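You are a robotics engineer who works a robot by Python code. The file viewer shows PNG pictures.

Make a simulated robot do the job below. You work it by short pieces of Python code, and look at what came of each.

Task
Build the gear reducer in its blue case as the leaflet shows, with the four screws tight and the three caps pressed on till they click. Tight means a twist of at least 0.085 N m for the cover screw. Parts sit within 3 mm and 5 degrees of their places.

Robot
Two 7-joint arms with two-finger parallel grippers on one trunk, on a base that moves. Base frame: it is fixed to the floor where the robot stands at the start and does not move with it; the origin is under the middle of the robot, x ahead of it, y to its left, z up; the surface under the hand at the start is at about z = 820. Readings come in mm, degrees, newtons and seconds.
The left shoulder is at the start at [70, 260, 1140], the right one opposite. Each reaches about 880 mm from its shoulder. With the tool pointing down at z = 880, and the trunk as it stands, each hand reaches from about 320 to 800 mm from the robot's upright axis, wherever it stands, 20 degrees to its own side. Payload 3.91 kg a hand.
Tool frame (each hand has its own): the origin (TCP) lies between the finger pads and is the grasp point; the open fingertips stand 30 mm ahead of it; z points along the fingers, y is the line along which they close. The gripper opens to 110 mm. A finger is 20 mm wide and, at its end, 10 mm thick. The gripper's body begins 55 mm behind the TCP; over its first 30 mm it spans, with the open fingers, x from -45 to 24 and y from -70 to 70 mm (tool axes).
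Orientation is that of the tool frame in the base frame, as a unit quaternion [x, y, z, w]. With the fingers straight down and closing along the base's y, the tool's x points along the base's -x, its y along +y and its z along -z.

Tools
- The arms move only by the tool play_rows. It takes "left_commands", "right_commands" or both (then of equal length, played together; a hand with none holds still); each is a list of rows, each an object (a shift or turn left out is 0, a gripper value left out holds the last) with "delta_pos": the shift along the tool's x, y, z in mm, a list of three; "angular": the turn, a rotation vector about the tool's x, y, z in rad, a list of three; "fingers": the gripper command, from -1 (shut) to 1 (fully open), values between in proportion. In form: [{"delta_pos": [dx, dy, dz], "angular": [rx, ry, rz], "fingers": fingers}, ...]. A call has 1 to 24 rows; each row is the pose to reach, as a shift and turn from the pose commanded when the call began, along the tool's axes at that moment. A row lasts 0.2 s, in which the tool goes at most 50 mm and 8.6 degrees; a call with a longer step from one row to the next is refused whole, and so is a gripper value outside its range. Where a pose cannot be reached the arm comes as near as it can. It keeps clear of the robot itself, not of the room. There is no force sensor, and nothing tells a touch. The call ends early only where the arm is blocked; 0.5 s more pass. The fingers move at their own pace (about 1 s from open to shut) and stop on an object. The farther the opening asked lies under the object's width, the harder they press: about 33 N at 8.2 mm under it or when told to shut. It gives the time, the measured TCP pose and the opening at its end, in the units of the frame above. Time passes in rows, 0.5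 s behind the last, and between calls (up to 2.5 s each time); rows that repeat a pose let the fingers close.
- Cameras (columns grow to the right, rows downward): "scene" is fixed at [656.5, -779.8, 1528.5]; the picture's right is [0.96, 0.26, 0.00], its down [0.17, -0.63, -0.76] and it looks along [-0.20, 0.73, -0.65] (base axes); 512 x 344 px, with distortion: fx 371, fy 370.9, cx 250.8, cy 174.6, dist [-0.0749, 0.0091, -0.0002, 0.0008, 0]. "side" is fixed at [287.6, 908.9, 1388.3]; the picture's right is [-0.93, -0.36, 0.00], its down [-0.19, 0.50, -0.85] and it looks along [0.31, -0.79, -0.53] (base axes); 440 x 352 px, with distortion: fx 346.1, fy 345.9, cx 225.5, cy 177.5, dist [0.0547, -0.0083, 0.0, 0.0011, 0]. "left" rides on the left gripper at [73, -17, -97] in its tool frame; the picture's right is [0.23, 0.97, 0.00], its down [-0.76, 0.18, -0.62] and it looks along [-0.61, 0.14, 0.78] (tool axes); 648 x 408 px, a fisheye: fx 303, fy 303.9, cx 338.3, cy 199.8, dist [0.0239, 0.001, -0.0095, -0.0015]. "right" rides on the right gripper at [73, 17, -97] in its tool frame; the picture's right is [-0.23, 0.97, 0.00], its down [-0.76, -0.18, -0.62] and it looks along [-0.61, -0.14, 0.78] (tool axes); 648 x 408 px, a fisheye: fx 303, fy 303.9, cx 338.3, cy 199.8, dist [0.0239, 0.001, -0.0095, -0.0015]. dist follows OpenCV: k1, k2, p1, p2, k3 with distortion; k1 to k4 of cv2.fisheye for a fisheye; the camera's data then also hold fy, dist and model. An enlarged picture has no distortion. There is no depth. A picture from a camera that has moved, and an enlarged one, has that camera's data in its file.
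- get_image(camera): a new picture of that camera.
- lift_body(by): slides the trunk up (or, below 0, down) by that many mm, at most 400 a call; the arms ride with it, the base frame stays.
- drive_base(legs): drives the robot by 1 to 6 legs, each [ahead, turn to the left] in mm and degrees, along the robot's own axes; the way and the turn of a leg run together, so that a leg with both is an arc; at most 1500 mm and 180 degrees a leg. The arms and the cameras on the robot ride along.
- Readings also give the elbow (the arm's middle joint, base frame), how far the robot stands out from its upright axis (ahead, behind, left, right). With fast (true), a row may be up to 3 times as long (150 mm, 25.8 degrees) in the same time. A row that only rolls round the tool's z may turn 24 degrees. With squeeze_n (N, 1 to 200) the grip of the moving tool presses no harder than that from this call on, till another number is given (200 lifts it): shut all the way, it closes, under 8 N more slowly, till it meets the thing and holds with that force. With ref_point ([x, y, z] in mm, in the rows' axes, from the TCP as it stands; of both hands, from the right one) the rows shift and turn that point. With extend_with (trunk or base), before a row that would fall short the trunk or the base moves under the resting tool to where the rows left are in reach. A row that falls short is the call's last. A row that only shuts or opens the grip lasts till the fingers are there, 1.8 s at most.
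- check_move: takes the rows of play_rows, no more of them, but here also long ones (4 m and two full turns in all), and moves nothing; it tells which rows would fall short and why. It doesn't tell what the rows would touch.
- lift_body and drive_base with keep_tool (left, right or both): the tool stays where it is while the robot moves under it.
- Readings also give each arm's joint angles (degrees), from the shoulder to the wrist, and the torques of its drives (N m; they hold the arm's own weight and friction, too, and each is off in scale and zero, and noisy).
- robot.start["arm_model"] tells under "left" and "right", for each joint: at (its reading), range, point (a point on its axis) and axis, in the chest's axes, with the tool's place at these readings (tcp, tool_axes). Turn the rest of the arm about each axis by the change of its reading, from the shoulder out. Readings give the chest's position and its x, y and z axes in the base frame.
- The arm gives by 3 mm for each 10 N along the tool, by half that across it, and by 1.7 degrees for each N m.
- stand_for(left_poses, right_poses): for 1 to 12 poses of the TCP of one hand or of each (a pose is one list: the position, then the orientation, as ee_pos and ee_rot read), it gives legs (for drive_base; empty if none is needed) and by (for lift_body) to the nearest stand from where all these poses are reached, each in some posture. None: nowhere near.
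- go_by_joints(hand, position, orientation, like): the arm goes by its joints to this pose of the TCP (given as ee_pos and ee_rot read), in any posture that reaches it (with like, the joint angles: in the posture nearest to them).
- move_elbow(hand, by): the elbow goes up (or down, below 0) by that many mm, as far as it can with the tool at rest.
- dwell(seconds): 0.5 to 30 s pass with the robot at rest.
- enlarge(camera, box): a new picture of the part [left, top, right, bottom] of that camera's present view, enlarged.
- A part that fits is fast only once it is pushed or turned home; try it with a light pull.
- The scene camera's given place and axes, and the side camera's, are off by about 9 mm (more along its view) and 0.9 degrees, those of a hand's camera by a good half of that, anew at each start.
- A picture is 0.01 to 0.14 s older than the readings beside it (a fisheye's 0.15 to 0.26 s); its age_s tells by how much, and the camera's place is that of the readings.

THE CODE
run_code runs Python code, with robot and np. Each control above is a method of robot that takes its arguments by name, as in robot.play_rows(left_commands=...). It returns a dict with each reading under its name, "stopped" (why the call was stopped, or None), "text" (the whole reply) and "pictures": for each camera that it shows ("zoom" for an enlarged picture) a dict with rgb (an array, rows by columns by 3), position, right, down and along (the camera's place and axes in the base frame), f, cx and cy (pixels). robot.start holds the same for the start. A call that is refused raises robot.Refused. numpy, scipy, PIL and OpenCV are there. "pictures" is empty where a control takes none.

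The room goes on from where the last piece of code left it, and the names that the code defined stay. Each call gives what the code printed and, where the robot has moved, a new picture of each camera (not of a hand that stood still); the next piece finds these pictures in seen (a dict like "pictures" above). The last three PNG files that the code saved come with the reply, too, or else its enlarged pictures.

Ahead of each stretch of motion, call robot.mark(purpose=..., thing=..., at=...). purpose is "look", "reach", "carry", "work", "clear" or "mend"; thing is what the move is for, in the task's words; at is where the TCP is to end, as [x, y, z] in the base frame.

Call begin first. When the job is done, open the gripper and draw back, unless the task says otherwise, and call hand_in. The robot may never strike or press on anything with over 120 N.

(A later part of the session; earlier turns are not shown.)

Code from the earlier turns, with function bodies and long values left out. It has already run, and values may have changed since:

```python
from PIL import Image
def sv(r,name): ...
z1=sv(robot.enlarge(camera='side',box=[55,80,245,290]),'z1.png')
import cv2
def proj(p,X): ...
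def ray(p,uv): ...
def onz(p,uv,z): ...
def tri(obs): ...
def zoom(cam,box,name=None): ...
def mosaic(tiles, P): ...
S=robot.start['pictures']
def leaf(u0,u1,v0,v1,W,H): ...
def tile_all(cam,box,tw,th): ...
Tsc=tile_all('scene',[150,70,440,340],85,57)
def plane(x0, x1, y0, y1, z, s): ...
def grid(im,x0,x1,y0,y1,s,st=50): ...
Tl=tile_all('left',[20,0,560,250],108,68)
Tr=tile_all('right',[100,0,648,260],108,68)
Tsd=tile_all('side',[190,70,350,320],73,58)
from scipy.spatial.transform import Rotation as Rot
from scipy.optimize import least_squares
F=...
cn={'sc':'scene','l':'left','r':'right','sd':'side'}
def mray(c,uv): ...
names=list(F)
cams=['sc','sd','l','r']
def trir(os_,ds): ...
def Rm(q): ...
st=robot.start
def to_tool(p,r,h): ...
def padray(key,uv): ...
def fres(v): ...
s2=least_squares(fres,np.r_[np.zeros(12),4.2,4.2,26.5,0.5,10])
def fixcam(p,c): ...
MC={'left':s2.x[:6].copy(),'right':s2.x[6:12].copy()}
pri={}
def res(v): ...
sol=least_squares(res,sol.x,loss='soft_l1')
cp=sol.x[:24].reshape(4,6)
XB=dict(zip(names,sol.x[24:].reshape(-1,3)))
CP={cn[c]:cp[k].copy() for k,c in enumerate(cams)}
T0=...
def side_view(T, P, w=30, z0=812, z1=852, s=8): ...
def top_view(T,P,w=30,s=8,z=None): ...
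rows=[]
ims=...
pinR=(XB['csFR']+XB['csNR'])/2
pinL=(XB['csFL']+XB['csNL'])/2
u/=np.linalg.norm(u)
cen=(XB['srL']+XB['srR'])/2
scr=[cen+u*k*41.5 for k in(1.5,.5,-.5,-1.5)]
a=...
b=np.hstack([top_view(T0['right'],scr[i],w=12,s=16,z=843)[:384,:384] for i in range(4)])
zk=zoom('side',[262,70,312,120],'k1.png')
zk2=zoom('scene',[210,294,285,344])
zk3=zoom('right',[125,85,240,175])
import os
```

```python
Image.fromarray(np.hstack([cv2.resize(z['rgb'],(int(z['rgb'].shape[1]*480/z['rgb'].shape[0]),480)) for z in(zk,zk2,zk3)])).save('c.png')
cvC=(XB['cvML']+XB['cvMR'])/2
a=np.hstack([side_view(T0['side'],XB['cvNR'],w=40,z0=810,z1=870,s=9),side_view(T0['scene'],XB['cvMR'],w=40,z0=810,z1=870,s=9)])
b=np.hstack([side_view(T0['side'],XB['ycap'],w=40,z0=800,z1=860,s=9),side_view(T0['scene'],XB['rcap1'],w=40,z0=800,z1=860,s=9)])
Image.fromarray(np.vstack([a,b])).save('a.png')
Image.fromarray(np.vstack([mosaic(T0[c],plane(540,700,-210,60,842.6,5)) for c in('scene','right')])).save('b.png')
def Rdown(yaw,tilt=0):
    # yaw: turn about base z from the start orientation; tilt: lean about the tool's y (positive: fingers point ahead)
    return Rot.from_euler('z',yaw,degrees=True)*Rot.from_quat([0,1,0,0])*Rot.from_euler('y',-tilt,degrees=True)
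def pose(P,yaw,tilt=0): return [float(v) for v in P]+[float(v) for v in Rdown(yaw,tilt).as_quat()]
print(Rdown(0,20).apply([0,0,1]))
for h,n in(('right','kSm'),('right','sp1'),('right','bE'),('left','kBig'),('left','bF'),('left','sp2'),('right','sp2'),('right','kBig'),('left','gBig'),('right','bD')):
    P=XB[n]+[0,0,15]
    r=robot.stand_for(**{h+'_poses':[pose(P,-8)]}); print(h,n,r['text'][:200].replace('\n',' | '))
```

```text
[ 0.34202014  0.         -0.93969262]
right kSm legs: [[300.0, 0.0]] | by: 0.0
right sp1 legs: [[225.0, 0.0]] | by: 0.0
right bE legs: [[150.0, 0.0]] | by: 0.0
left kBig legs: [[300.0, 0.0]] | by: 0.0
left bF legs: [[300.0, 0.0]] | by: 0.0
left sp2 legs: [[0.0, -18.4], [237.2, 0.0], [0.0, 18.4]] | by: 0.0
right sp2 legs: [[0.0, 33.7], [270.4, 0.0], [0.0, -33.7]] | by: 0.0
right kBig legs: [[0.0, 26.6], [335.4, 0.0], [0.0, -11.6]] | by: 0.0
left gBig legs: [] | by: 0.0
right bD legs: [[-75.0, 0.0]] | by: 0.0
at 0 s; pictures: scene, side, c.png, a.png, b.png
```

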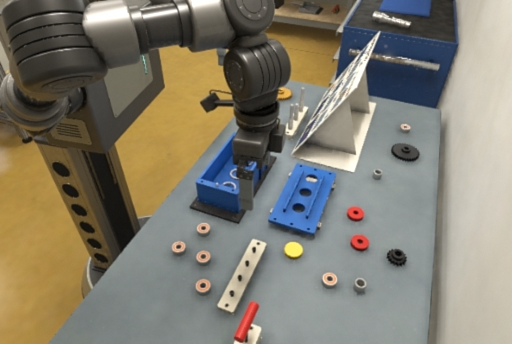

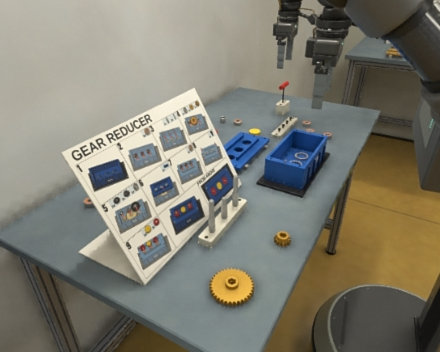

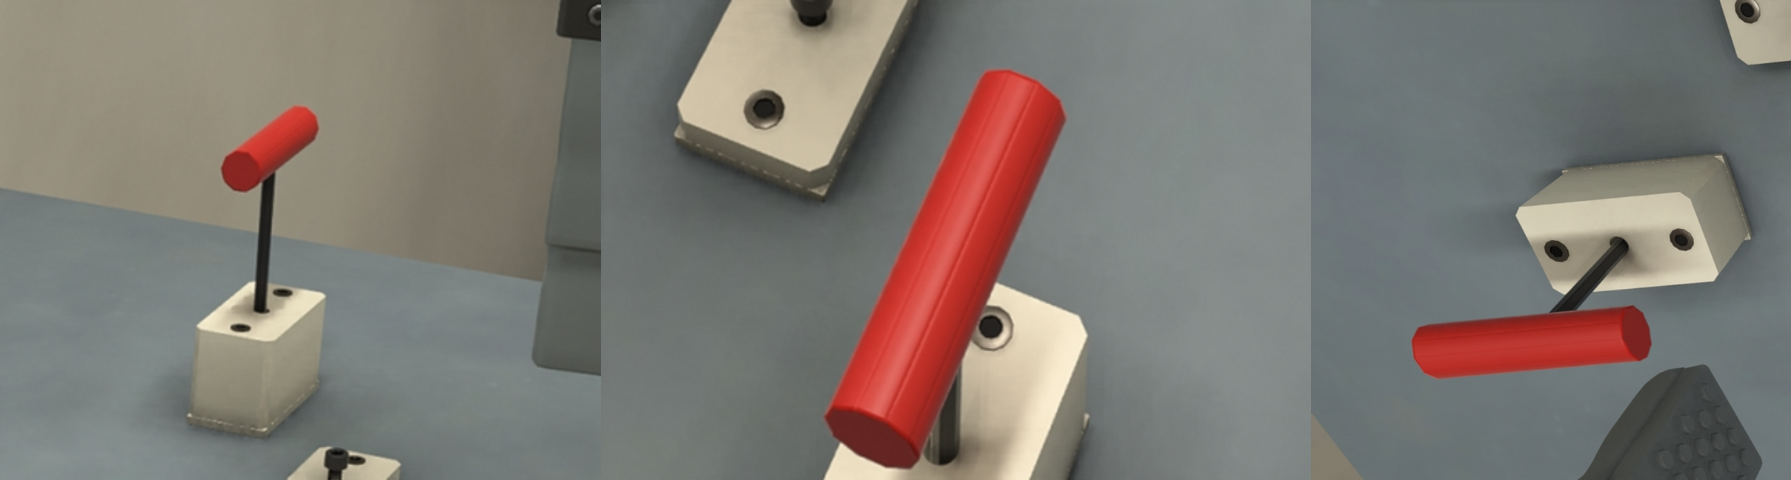

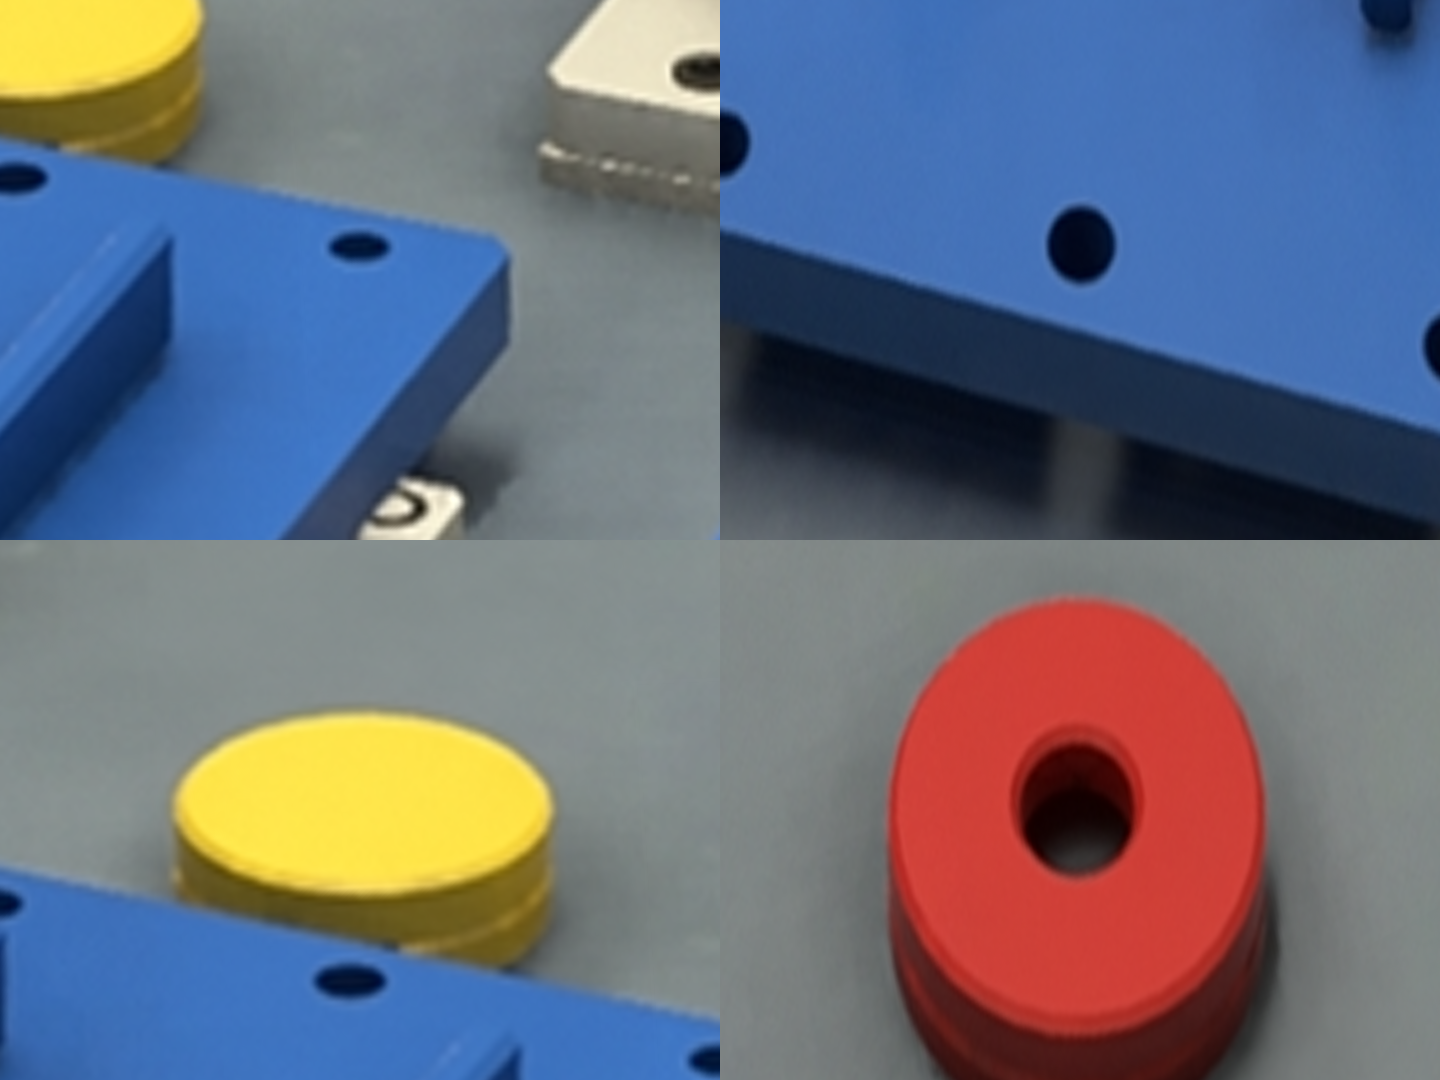

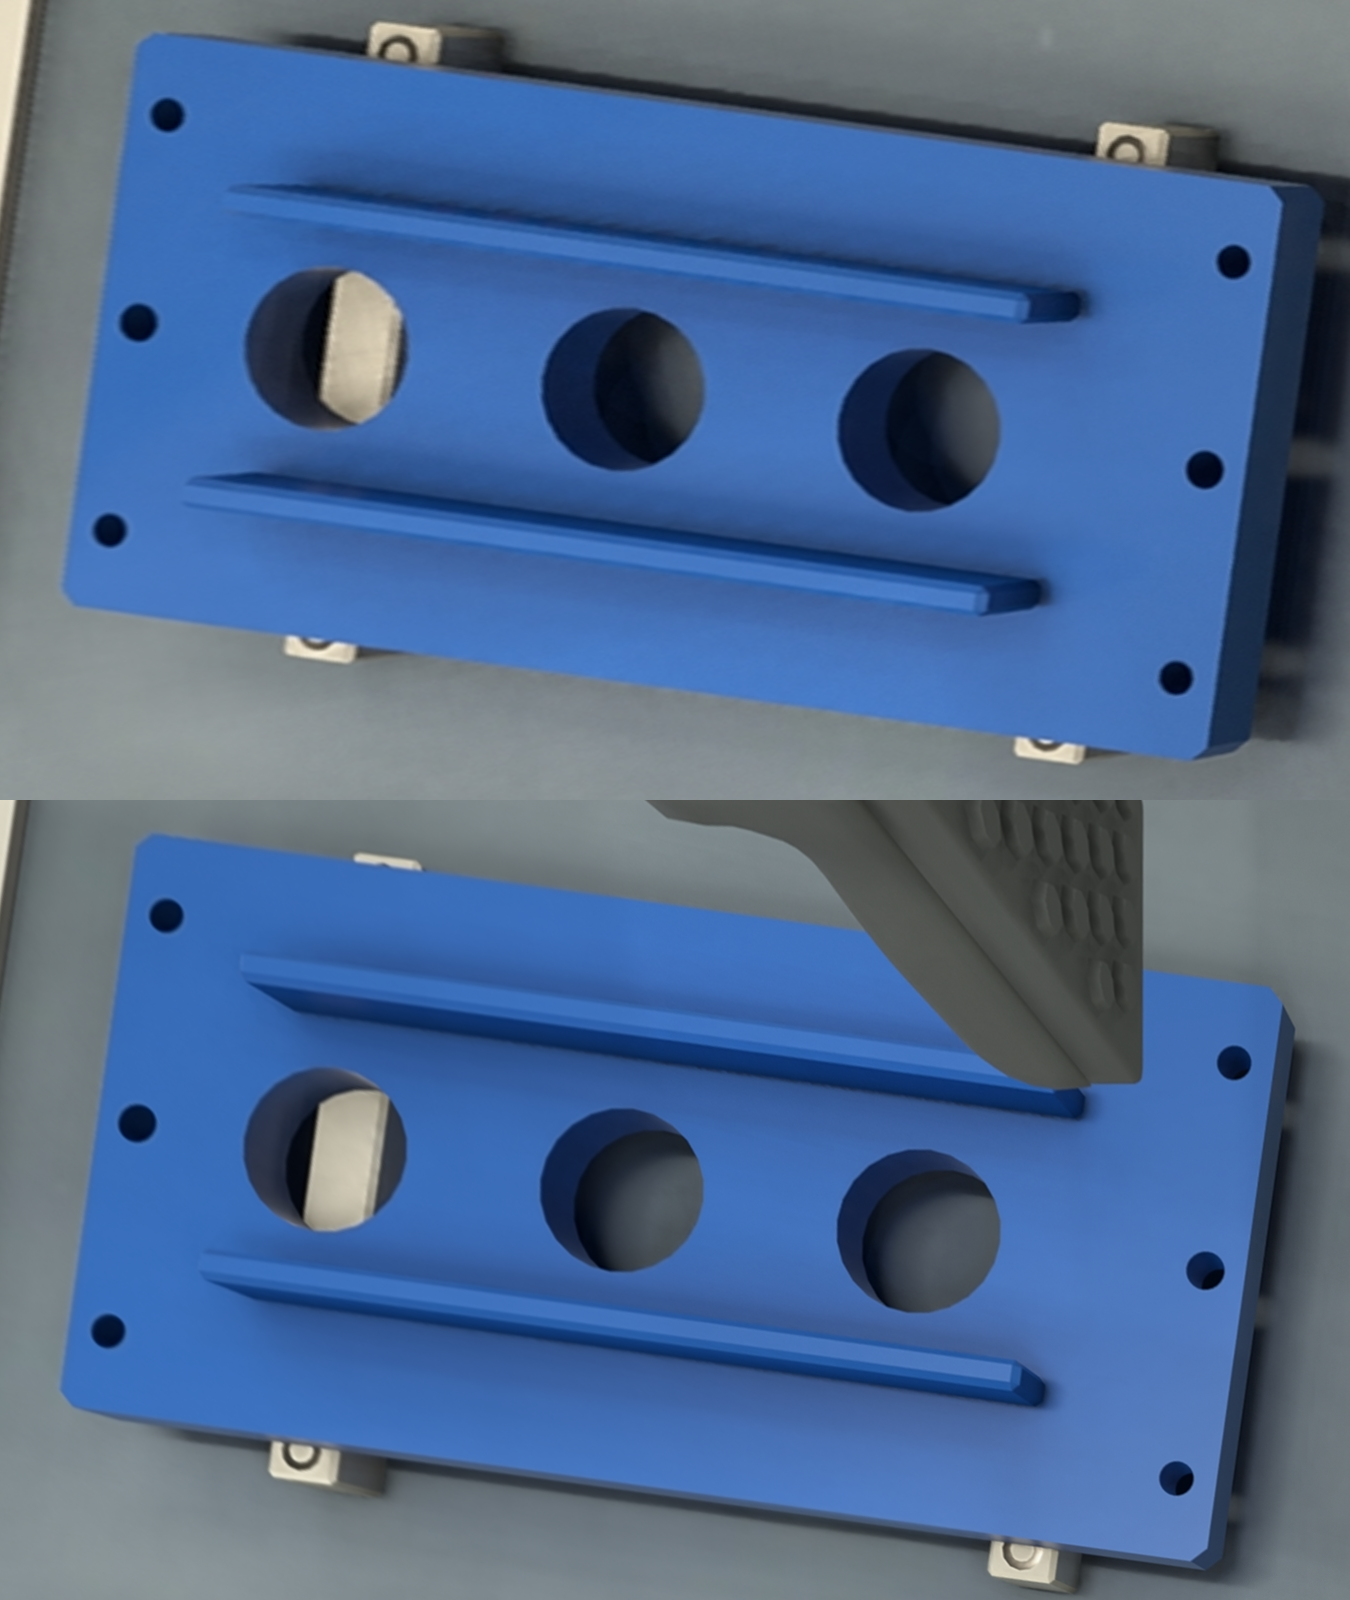

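```python
SC=fixcam(S['scene'],CP['scene']); SD=fixcam(S['side'],CP['side'])
za=zoom('scene',[280,20,400,180]); zb=zoom('scene',[0,30,260,344]); zc=zoom('side',[280,100,440,352])
def up(z,h): return cv2.resize(z['rgb'],(int(z['rgb'].shape[1]*h/z['rgb'].shape[0]),h),interpolation=cv2.INTER_CUBIC)
print(za['rgb'].shape,zb['rgb'].shape,zc['rgb'].shape)
Image.fromarray(up(za,1032)).save('a.png');Image.fromarray(up(zb,1032)).save('b.png');Image.fromarray(up(zc,1056)).save('c.png')
AM=robot.start['arm_model']
def fk(h,q,frames=False):
    m=AM[h]; R=np.eye(3); t=np.zeros(3); pts=[]; axs=[]
    for i in range(7):
        p=np.array(m['point'][i]); a=np.array(m['axis'][i]); a=a/np.linalg.norm(a)
        pts.append(R@p+t); axs.append(R@a)
        th=np.radians(q[i]-m['at'][i]); K=np.array([[0,-a[2],a[1]],[a[2],0,-a[0]],[-a[1],a[0],0]])
        Ri=np.eye(3)+np.sin(th)*K+(1-np.cos(th))*K@K
        t=R@(p-Ri@p)+t; R=R@Ri
    P=R@np.array(m['tcp'])+t; Rt=R@np.array(m['tool_axes']).T
    return (P,Rt,np.array(pts),np.array(axs)) if frames else (P,Rt)
for h in AM:
    P,Rt,pts,axs=fk(h,[0]*7,True); print(h,np.round(P),np.round(Rt,2)); print(np.round(pts,1),np.round(axs,2))
```

```text
(346, 512, 3) (346, 512, 3) (351, 440, 3)
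left [  70.  260. -878.] [[-1.  0.  0.]
 [ 0.  1.  0.]
 [-0.  0. -1.]]
[[ 6.980e+01  1.879e+02  1.000e-01]
 [ 6.980e+01  2.602e+02  1.000e-01]
 [ 6.980e+01  2.602e+02 -1.134e+02]
 [ 1.008e+02  2.601e+02 -3.783e+02]
 [ 6.990e+01  2.601e+02 -6.104e+02]
 [ 6.990e+01  2.602e+02 -6.879e+02]
 [ 6.990e+01  2.602e+02 -7.429e+02]] [[ 0. -1.  0.]
 [ 1. -0.  0.]
 [-0.  0.  1.]
 [-0. -1.  0.]
 [ 1. -0.  0.]
 [-0. -1. -0.]
 [-0. -0.  1.]]
right [  70. -260. -878.] [[-1.  0.  0.]
 [ 0.  1. -0.]
 [-0. -0. -1.]]
[[ 6.980e+01 -1.877e+02  1.000e-01]
 [ 6.980e+01 -2.601e+02  1.000e-01]
 [ 6.980e+01 -2.600e+02 -1.134e+02]
 [ 1.008e+02 -2.601e+02 -3.783e+02]
 [ 6.980e+01 -2.601e+02 -6.103e+02]
 [ 6.990e+01 -2.602e+02 -6.879e+02]
 [ 6.990e+01 -2.602e+02 -7.429e+02]] [[ 0. -1.  0.]
 [-1.  0. -0.]
 [ 0. -0. -1.]
 [-0. -1.  0.]
 [-1.  0. -0.]
 [-0. -1.  0.]
 [ 0. -0. -1.]]
at 0 s; pictures: a.png, b.png, c.png
```

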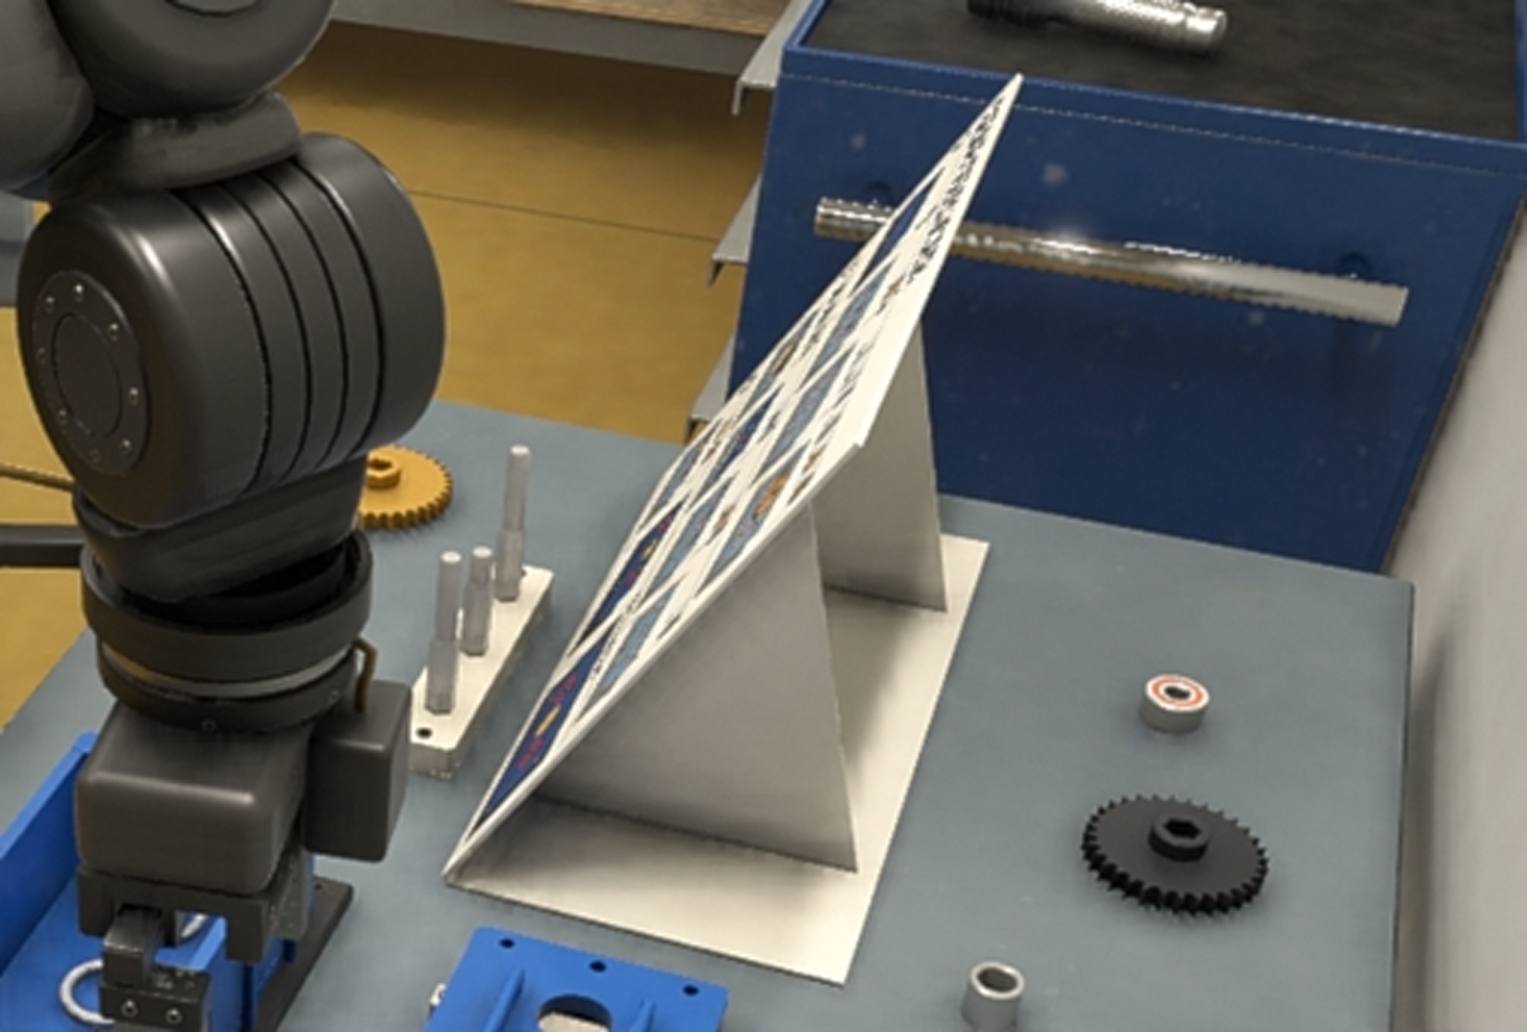

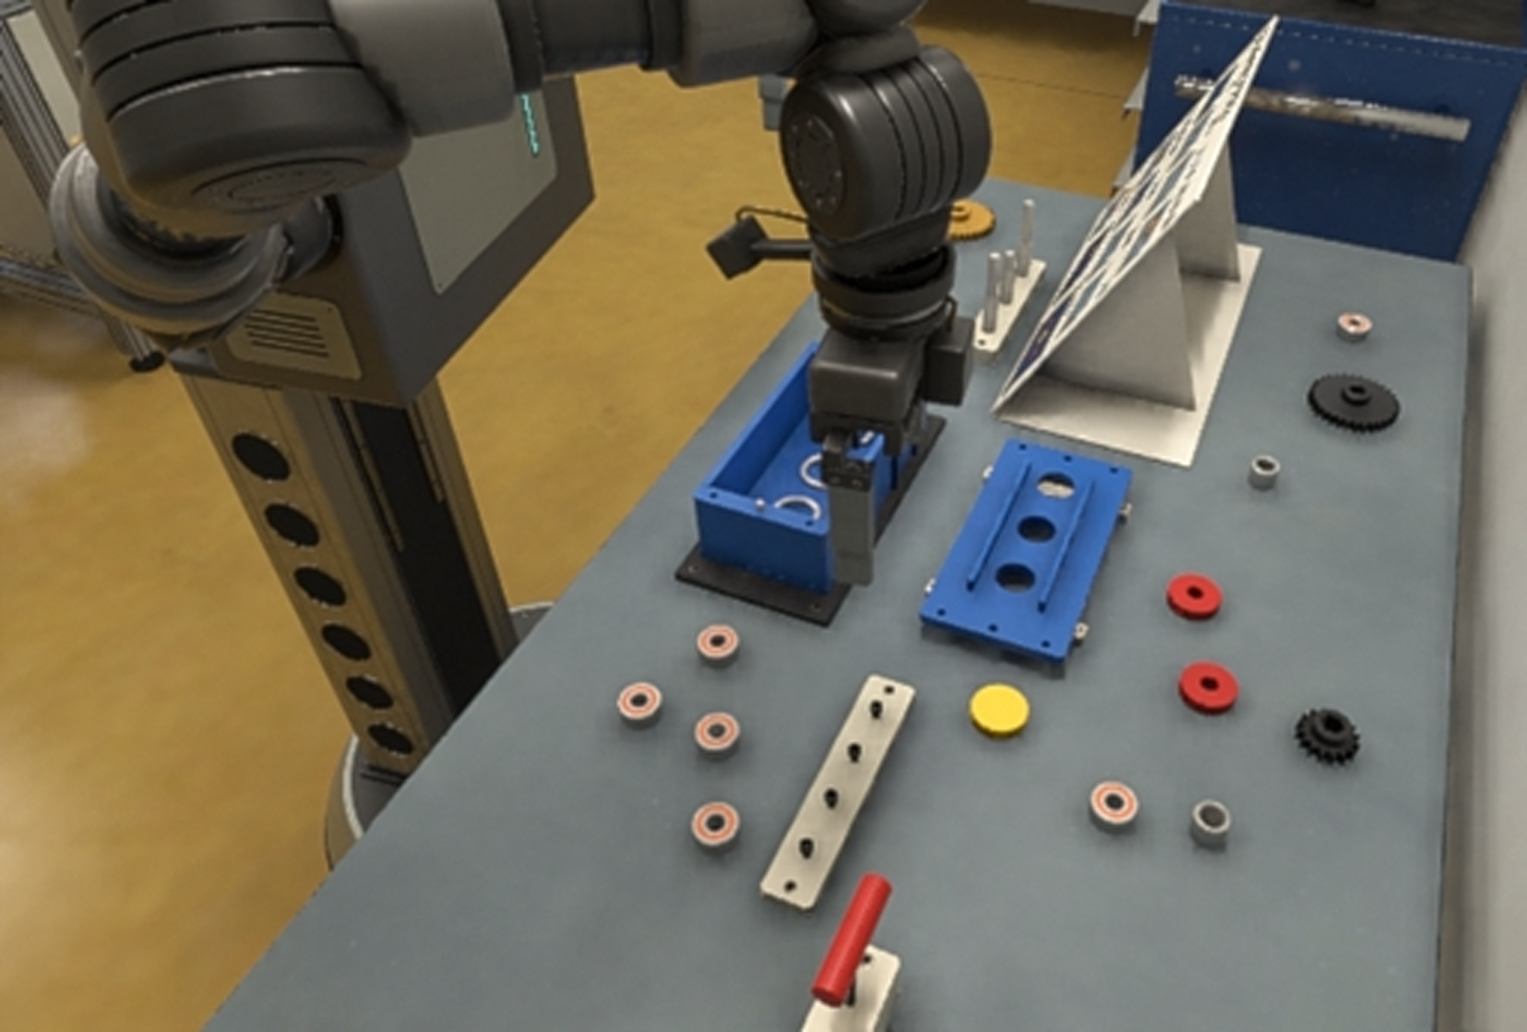

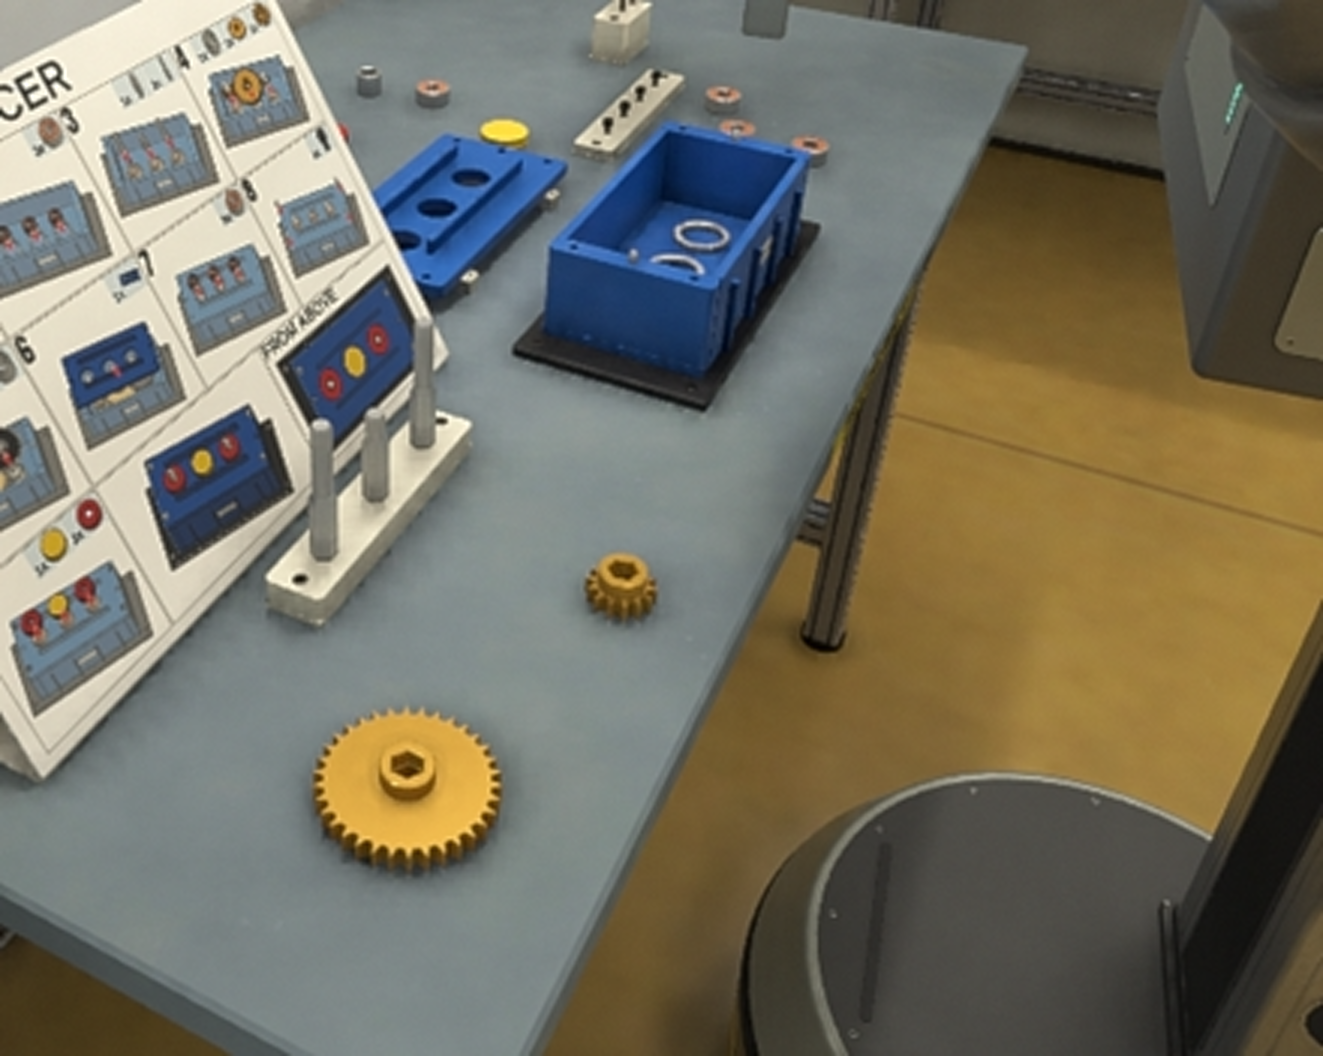

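```python
A=fixcam(za,CP['scene']);B=fixcam(zb,CP['scene']);Cc=fixcam(zc,CP['side']);Z1=fixcam(z1,CP['side'])
k=1032/346;k2=1056/351
def U(u,v,k): return ((u+.5)/k-.5,(v+.5)/k-.5)
print('leaf TL',tri([(A,U(1020,75,k)),(Z1,(73,120))]))
print('leaf TR',tri([(A,U(860,443,k)),(Z1,(295,12))]))
print('leaf base',onz(A,[U(445,880,k),U(845,983,k),U(990,543,k)],820),onz(Z1,[(211,343)],820))
print('chest LFB',tri([(B,U(593,195,k)),(Cc,U(1195,375,k2))]))
print('table',onz(A,[U(1413,580,k),U(1393,1030,k)],818.5),onz(Cc,[U(1027,45,k2),U(525,1050,k2)],818.5))
print('leg',onz(Cc,[U(822,640,k2)],0))
print('base front',onz(Cc,[U(820,950,k2),U(990,775,k2)],300))
print('col',ray(Cc,[U(1170,905,k2)]))
print('key', tri([(fixcam(zk,CP['side']),U(240,172,480/351)),(fixcam(zk2,CP['scene']),U(1025-601,95,480/346))]))
RNG={h:np.array(AM[h]['range']) for h in AM}
def ik(h,P,Rt,q0,el=None,mar=0,w0=0.002):
    # P in chest axes
    lo=RNG[h][:,0]+mar; hi=RNG[h][:,1]-mar
    def f(q):
        p,R=fk(h,q); return np.r_[p-P,Rot.from_matrix(R@Rt.T).as_rotvec()*200,(q-q0)*w0]
    s=least_squares(f,np.clip(q0,lo+1e-3,hi-1e-3),bounds=(lo,hi),max_nfev=60)
    return s.x,np.linalg.norm(s.fun[:6])
import time
t=time.time()
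qr=np.array(st['right_joint angles']); ql=np.array(st['left_joint angles'])
for zc_ in(1140,1040,940):
  for h,n in(('right','ringR'),('right','ringL'),('left','ringL'),('left','ringR'),('right','bD'),('right','bE'),('right','kSm'),('left','gBig'),('left','sp2')):
    P=XB[n]+[0,0,20]-[0,0,zc_]
    q,e=ik(h,P,Rdown(-8).as_matrix(),qr if h=='right' else ql)
    print(zc_,h,n,np.round(q),round(e,1),np.round(fk(h,q,True)[2][3]+[0,0,zc_]))
print(time.time()-t)
```

```text
leaf TL (array([ 763.47707867,  492.9198753 , 1083.71472051]), array([0.74, 0.75]))
leaf TR (array([ 701.83767102,   75.55696584, 1084.69868516]), array([1.78, 1.78]))
leaf base [[555.12399317 103.81587645 820.        ]
 [744.59627634  75.37511383 820.        ]
 [804.69977275 489.72092967 820.        ]] [[615.20405013 516.25614676 820.        ]]
chest LFB (array([129.4699106 , 175.62157036, 961.0693997 ]), array([2.12, 2.12]))
table [[1036.40398639  509.82925608  818.5       ]
 [ 982.11909733  105.79271086  818.5       ]] [[ 195.2344935  -663.65554647  818.5       ]
 [ 362.23923765  560.74882341  818.5       ]]
leg [[ 265.90234338 -617.7548151     0.        ]]
base front [[ 226.87178842   76.77074015  300.        ]
 [ 103.71753582 -166.13031594  300.        ]]
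col [[-0.22424909 -0.65268758 -0.7237322 ]]
key (array([ 585.55958021, -455.90325505,  934.14300949]), array([0.29, 0.29]))
1140 right ringR [ 88.  19. -92. 105. -84.   6. 172.] 64.2 [ 437. -357. 1126.]
1140 right ringL [ 91.  -4. -96.  81. -84.  11. 172.] 60.2 [ 445. -204. 1144.]
1140 left ringL [ 107.    0. -116.  108.  -61.    9. -172.] 0.0 [ 436.  232. 1237.]
1140 left ringR [ 103.  -16. -109.   90.  -67.   12. -171.] 0.0 [ 419.  127. 1210.]
1140 right bD [ 122.   43. -147.  135.  -47.   -4.  172.] 22.0 [ 328. -507. 1269.]
1140 right bE [  94.    5. -147.   25.  -61.   51.  131.] 1.0 [ 449. -274. 1137.]
1140 right kSm [  90.   -2. -147.   17.  -40.   45.  149.] 89.3 [ 447. -228. 1116.]
1140 left gBig [ 109.   45. -130.  137.  -84.  -24. -172.] 124.2 [ 343.  513. 1215.]
1140 left sp2 [ 100.   -5. -147.   44.  -22.   38. -172.] 132.8 [ 444.  211. 1179.]
1040 right ringR [106.  16. -97. 104. -84.  25. 172.] 71.3 [ 428. -337. 1140.]
1040 right ringL [ 109.   -8. -102.   80.  -84.   30.  172.] 64.7 [ 423. -180. 1153.]
1040 left ringL [ 116.    3. -106.  109.  -68.   20. -172.] 0.0 [ 416.  252. 1196.]
1040 left ringR [ 114.  -14. -102.   92.  -71.   23. -171.] 0.0 [ 401.  139. 1182.]
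1040 right bD [ 141.   44. -147.  137.  -51.   15.  172.] 29.7 [ 270. -509. 1245.]
1040 right bE [ 104.    5. -147.   29.  -69.   54.  126.] 5.1 [ 443. -277. 1106.]
1040 right kSm [  99.   -2. -147.   20.  -45.   50.  147.] 89.0 [ 447. -229. 1076.]
1040 left gBig [ 126.   47. -129.  142.  -84.   -9. -172.] 128.1 [ 303.  521. 1188.]
1040 left sp2 [ 108.   -4. -147.   44.  -20.   48. -172.] 126.3 [ 436.  217. 1130.]
940 right ringR [ 124.   13. -102.  101.  -84.   41.  172.] 61.5 [ 385. -312. 1146.]
940 right ringL [ 125.  -10. -106.   78.  -84.   46.  172.] 53.0 [ 375. -166. 1145.]
940 left ringL [ 135.    3. -113.  107.  -57.   37. -172.] 0.0 [ 348.  249. 1198.]
940 left ringR [ 130.  -13. -104.   89.  -66.   39. -172.] 0.0 [ 351.  143. 1167.]
940 right bD [ 134.   51. -108.  132.  -84.   35.  172.] 25.7 [ 263. -537. 1114.]
940 right bE [ 114.    6. -147.   33.  -75.   56.  123.] 18.9 [ 426. -280. 1070.]
940 right kSm [ 108.   -2. -147.   22.  -49.   53.  146.] 98.0 [ 437. -232. 1032.]
940 left gBig [ 142.   47. -128.  142.  -84.    6. -172.] 142.0 [ 252.  522. 1146.]
940 left sp2 [ 112.   -3. -147.   35.  -13.   63. -172.] 124.8 [ 429.  224. 1056.]
1.4564909934997559
at 0 s; pictures: none, as the robot has not moved
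```

```python
def Rx(a): 
    c,s=np.cos(a),np.sin(a); return np.array([[1,0,0],[0,c,-s],[0,s,c]])
def Ry(a): 
    c,s=np.cos(a),np.sin(a); return np.array([[c,0,s],[0,1,0],[-s,0,c]])
def Rz(a): 
    c,s=np.cos(a),np.sin(a); return np.array([[c,-s,0],[s,c,0],[0,0,1]])
T0R=np.diag([-1.,1,-1])
# left-arm analytic; the right arm is its mirror
Q6=np.radians(np.arange(-115,115.1,2.5))
a_=np.array([31.,-378.4]); b_=np.array([-31.,-232.1]); La=np.linalg.norm(a_); Lb=np.linalg.norm(b_)
q4g=np.radians(np.arange(-12.3,150,0.25))
# shoulder seen from W5 in forearm frame
def sh_in_fore(q4):
    c,s=np.cos(q4),np.sin(q4)
    # forearm frame = upper*Ry(-q4); vector in upper frame -> forearm frame by Ry(q4)
    ax=c*a_[0]+s*a_[1]; az=-s*a_[0]+c*a_[1]
    return -(ax+b_[0]),-(az+b_[1])
sxg,szg=sh_in_fore(q4g); dg=np.hypot(sxg,szg); i0=np.argmax(dg); q4g,sxg,szg,dg=q4g[i0:],sxg[i0:],szg[i0:],dg[i0:]
def ikall(h,P,Rt,q7s=np.arange(-180,180,4.)):
    M=np.diag([1,1 if h=='left' else -1,1.]); P=M@P; Rt=M@Rt@M
    R7=Rt@T0R; W6=P-190.0*Rt[:,2]; Sh=np.array([69.8,260.1,0.1]); out=[]
    s7=R7.T@(Sh-W6)
    a=np.radians(q7s)[:,None]
    x6=np.cos(a)*s7[0]-np.sin(a)*s7[1]; y6=np.sin(a)*s7[0]+np.cos(a)*s7[1]; z6=s7[2]
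    def ev(q6,x6,y6):
        x5=np.cos(q6)*x6-np.sin(q6)*z6; z5=np.sin(q6)*x6+np.cos(q6)*z6-77.5
        d=np.sqrt(x5**2+y6**2+z5**2); q4=np.interp(-d,-dg,q4g); sx,sz=sh_in_fore(q4)
        return x5-sx,q4,z5,d,sz
    e=ev(Q6[None,:],x6,y6)[0]
    for i,j in zip(*np.where(e[:,:-1]*e[:,1:]<0)):
        q6=Q6[j]+(Q6[j+1]-Q6[j])*e[i,j]/(e[i,j]-e[i,j+1])
        _,q4,z5,d,sz=ev(q6,x6[i,0],y6[i,0])
        if d>dg[0] or d<dg[-1]: continue
        sg=np.sign(sz); q5=np.arctan2(y6[i,0]*sg,z5*sg)
        R3=R7@Rz(-a[i,0])@Ry(q6)@Rx(-q5)@Ry(q4)
        # R3=Ry(-q1)Rx(q2)Rz(q3)
        for br in(0,1):
            q2=np.arcsin(np.clip(-R3[1,2],-1,1)); 
            if br: q2=np.pi-q2
            c2=np.cos(q2); q1=-np.arctan2(R3[0,2]/c2,R3[2,2]/c2); q3=np.arctan2(R3[1,0]/c2,R3[1,1]/c2)
            out.append(np.degrees([q1,q2,q3,q4,q5,q6,a[i,0]]))
    return np.array(out).reshape(-1,7)
def margin(h,Q,n=7): 
    return np.minimum(Q-RNG[h][:,0],RNG[h][:,1]-Q)[...,:n].min(-1)
for h,q in(('left',ql),('right',qr)):
    P,Rt=fk(h,q); Q=ikall(h,P,Rt,np.array([q[6]])); print(np.round(Q,1),q)
def chestf(stand):
    x,y,hd,z=stand; return np.array([x,y,z]),Rz(np.radians(hd))
def sols(h,P,R,stand):
    o,Rc=chestf(stand); return ikall(h,Rc.T@(np.array(P)-o),Rc.T@R)
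def best(h,P,stand):
    Q=sols(h,P,Rdown(0).as_matrix(),stand)
    if len(Q)==0: return None
    m=margin(h,Q,6); ok=m>0
    if not ok.any(): return None
    i=np.argmax(m); return round(m[i]),np.round(Q[i]),np.round(Q[ok,6].min()),np.round(Q[ok,6].max()),ok.sum()
XB['rcap2']=onz(T0['scene'][0],proj(T0['scene'][0],[onz(Tsc[0],proj(Tsc[0],[[900-214/1.4,600-930/1.4,820]]),820)[0]]),820)[0]
d=Rot.from_rotvec(CP['scene'][3:]).apply(mray('sc',(930,214))); o=SC['position']; XB['rcap2']=o+d*(830.4-o[2])/d[2]; print(XB['rcap2'])
for stand in[(0,0,0,1140),(0,0,0,1300),(80,0,0,1140),(80,0,0,1300),(150,0,0,1200)]:
    print(stand)
    for h,n in(('right','ringR'),('right','ringL'),('left','ringL'),('left','ringR'),('right','bD'),('right','sp1'),('right','rcap2'),('right','kSm'),('left','gSm'),('left','gBig'),('left','sp2')):
        print('  ',h,n,best(h,XB[n]+[0,0,20],stand))
```

```text
[[ 104.4    7.6  -42.3  119.9 -129.5   35.6 -164.5]
 [ -75.6  172.4  137.7  119.9 -129.5   35.6 -164.5]
 [ 131.3   21.2  -84.4  122.6  -84.5   43.3 -164.5]
 [ -48.7  158.8   95.6  122.6  -84.5   43.3 -164.5]] [ 131.9   21.3  -85.3  122.6  -83.6   43.4 -164.5]
[[  98.6   27.   -51.5   73.3 -132.9   -3.6  140.4]
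 [ -81.4  153.   128.5   73.3 -132.9   -3.6  140.4]
 [ 131.8   29.9 -121.5   88.5  -83.7   35.5  140.4]
 [ -48.2  150.1   58.5   88.5  -83.7   35.5  140.4]] [ 131.9   29.9 -121.6   88.5  -83.6   35.6  140.4]
[755.61223757 -93.41349752 830.4       ]
(0, 0, 0, 1140)
   right ringR (24, array([ 109.,   10., -120.,  120.,  -58.,    4., -164.]), np.float64(-164.0), np.float64(-160.0), np.int64(2))
   right ringL (18, array([ 105.,   -5., -113.,  101.,  -63.,   10., -164.]), np.float64(-168.0), np.float64(-148.0), np.int64(6))
   left ringL (23, array([ 107.,    0., -116.,  108.,  -61.,    9., -164.]), np.float64(-168.0), np.float64(-156.0), np.int64(4))
   left ringR (7, array([ 102.,  -16., -108.,   90.,  -69.,   12., -164.]), np.float64(-168.0), np.float64(-152.0), np.int64(5))
   right bD (6, array([ 106.,   48., -119.,  138.,  -71.,   -5.,  176.]), np.float64(168.0), np.float64(176.0), np.int64(2))
   right sp1 None
   right rcap2 None
   right kSm None
   left gSm (10, array([ 107.,   45., -119.,  134.,  -70.,   -3.,  176.]), np.float64(176.0), np.float64(176.0), np.int64(1))
   left gBig (18, array([108.,  -5., 119., 110.,  58.,   8., 168.]), np.float64(132.0), np.float64(172.0), np.int64(9))
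   left sp2 None
(0, 0, 0, 1300)
   right ringR (23, array([  86.,    8., -124.,  105.,  -57.,  -12., -176.]), np.float64(-180.0), np.float64(-168.0), np.int64(4))
   right ringL (16, array([  83.,   -7., -118.,   86.,  -62.,   -5., -176.]), np.float64(-180.0), np.float64(176.0), np.int64(16))
   left ringL (21, array([  84.,   -2., -120.,   93.,  -60.,   -7., -176.]), np.float64(-180.0), np.float64(176.0), np.int64(6))
   left ringR (6, array([  76.,  -17., -109.,   72.,  -72.,   -8., -180.]), np.float64(-180.0), np.float64(176.0), np.int64(19))
   right bD (23, array([  82.,   45., -124.,  120.,  -57.,  -24.,  160.]), np.float64(-180.0), np.float64(160.0), np.int64(2))
   right sp1 None
   right rcap2 None
   right kSm None
   left gSm (17, array([  76.,   44., -110.,  117.,  -67.,  -23.,  160.]), np.float64(-176.0), np.float64(164.0), np.int64(3))
   left gBig (23, array([  78.,   59., -109.,   94.,  -61.,   -8.,  124.]), np.float64(-180.0), np.float64(176.0), np.int64(11))
   left sp2 None
(80, 0, 0, 1140)
   right ringR (7, array([ 125.,   -6., -140.,  135.,  -28.,   -3., -148.]), np.float64(-148.0), np.float64(-148.0), np.int64(1))
   right ringL (15, array([ 104.,   -8., -108.,  116.,  -66.,    4., -148.]), np.float64(-148.0), np.float64(-140.0), np.int64(3))
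   left ringL (18, array([ 104.,   -2., -109.,  122.,  -66.,    2., -148.]), np.float64(-148.0), np.float64(-144.0), np.int64(2))
   left ringR (5, array([ 102.,  -18., -104.,  104.,  -70.,    7., -148.]), np.float64(-148.0), np.float64(-144.0), np.int64(2))
   right bD None
   right sp1 (14, array([  96.,   -2.,  133.,   35.,   68.,   38., -128.]), np.float64(-144.0), np.float64(136.0), np.int64(51))
   right rcap2 (13, array([  95.,  -10., -133.,   34.,  -67.,   39.,  140.]), np.float64(-120.0), np.float64(156.0), np.int64(50))
   right kSm None
   left gSm None
   left gBig (19, array([108.,  -3., 116., 125.,  60.,   1., 152.]), np.float64(140.0), np.float64(152.0), np.int64(3))
   left sp2 (8, array([ 75., -15.,  -4.,  14.,  -0., -90.,  16.]), np.float64(16.0), np.float64(16.0), np.int64(1))
(80, 0, 0, 1300)
   right ringR (15, array([  88.,    3., -132.,  119.,  -53.,  -20., -160.]), np.float64(-164.0), np.float64(-160.0), np.int64(2))
   right ringL (13, array([  84.,  -10., -121.,  101.,  -61.,  -12., -160.]), np.float64(-164.0), np.float64(-152.0), np.int64(4))
   left ringL (18, array([  85.,   -5., -124.,  107.,  -59.,  -14., -160.]), np.float64(-164.0), np.float64(-152.0), np.int64(4))
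   left ringR (5, array([  75.,  -18., -110.,   88.,  -74.,  -14., -164.]), np.float64(-168.0), np.float64(60.0), np.int64(8))
   right bD None
   right sp1 (28, array([ 55.,   6.,   2.,  30., -22., -85.,  16.]), np.float64(-40.0), np.float64(32.0), np.int64(19))
   right rcap2 (14, array([ 59.,  -9., -13.,  19., -30., -76.,  44.]), np.float64(-16.0), np.float64(44.0), np.int64(16))
   right kSm None
   left gSm None
   left gBig (25, array([  75.,   68., -111.,  109.,  -59.,  -16.,  128.]), np.float64(124.0), np.float64(168.0), np.int64(6))
   left sp2 None
(150, 0, 0, 1200)
   right ringR (3, array([ 113.,  -16., -141.,  141.,  -33.,  -21., -136.]), np.float64(-136.0), np.float64(-132.0), np.int64(2))
   right ringL (8, array([  97.,  -15., -113.,  122.,  -65.,   -7., -136.]), np.float64(-136.0), np.float64(-136.0), np.int64(1))
   left ringL None
   left ringR None
   right bD None
   right sp1 (22, array([  96.,   25., -124.,   68.,  -62.,   16.,  136.]), np.float64(-160.0), np.float64(148.0), np.int64(15))
   right rcap2 (21, array([  94.,    2., -121.,   66.,  -63.,   16.,  156.]), np.float64(144.0), np.float64(172.0), np.int64(8))
   right kSm (22, array([ 67.,   1.,   1.,  24., -57., -91.,  56.]), np.float64(-128.0), np.float64(136.0), np.int64(33))
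   left gSm None
   left gBig None
   left sp2 (13, array([  92.,  -10., -133.,   40.,  -60.,   33.,  148.]), np.float64(-92.0), np.float64(164.0), np.int64(46))
at 0 s; pictures: none, as the robot has not moved
```

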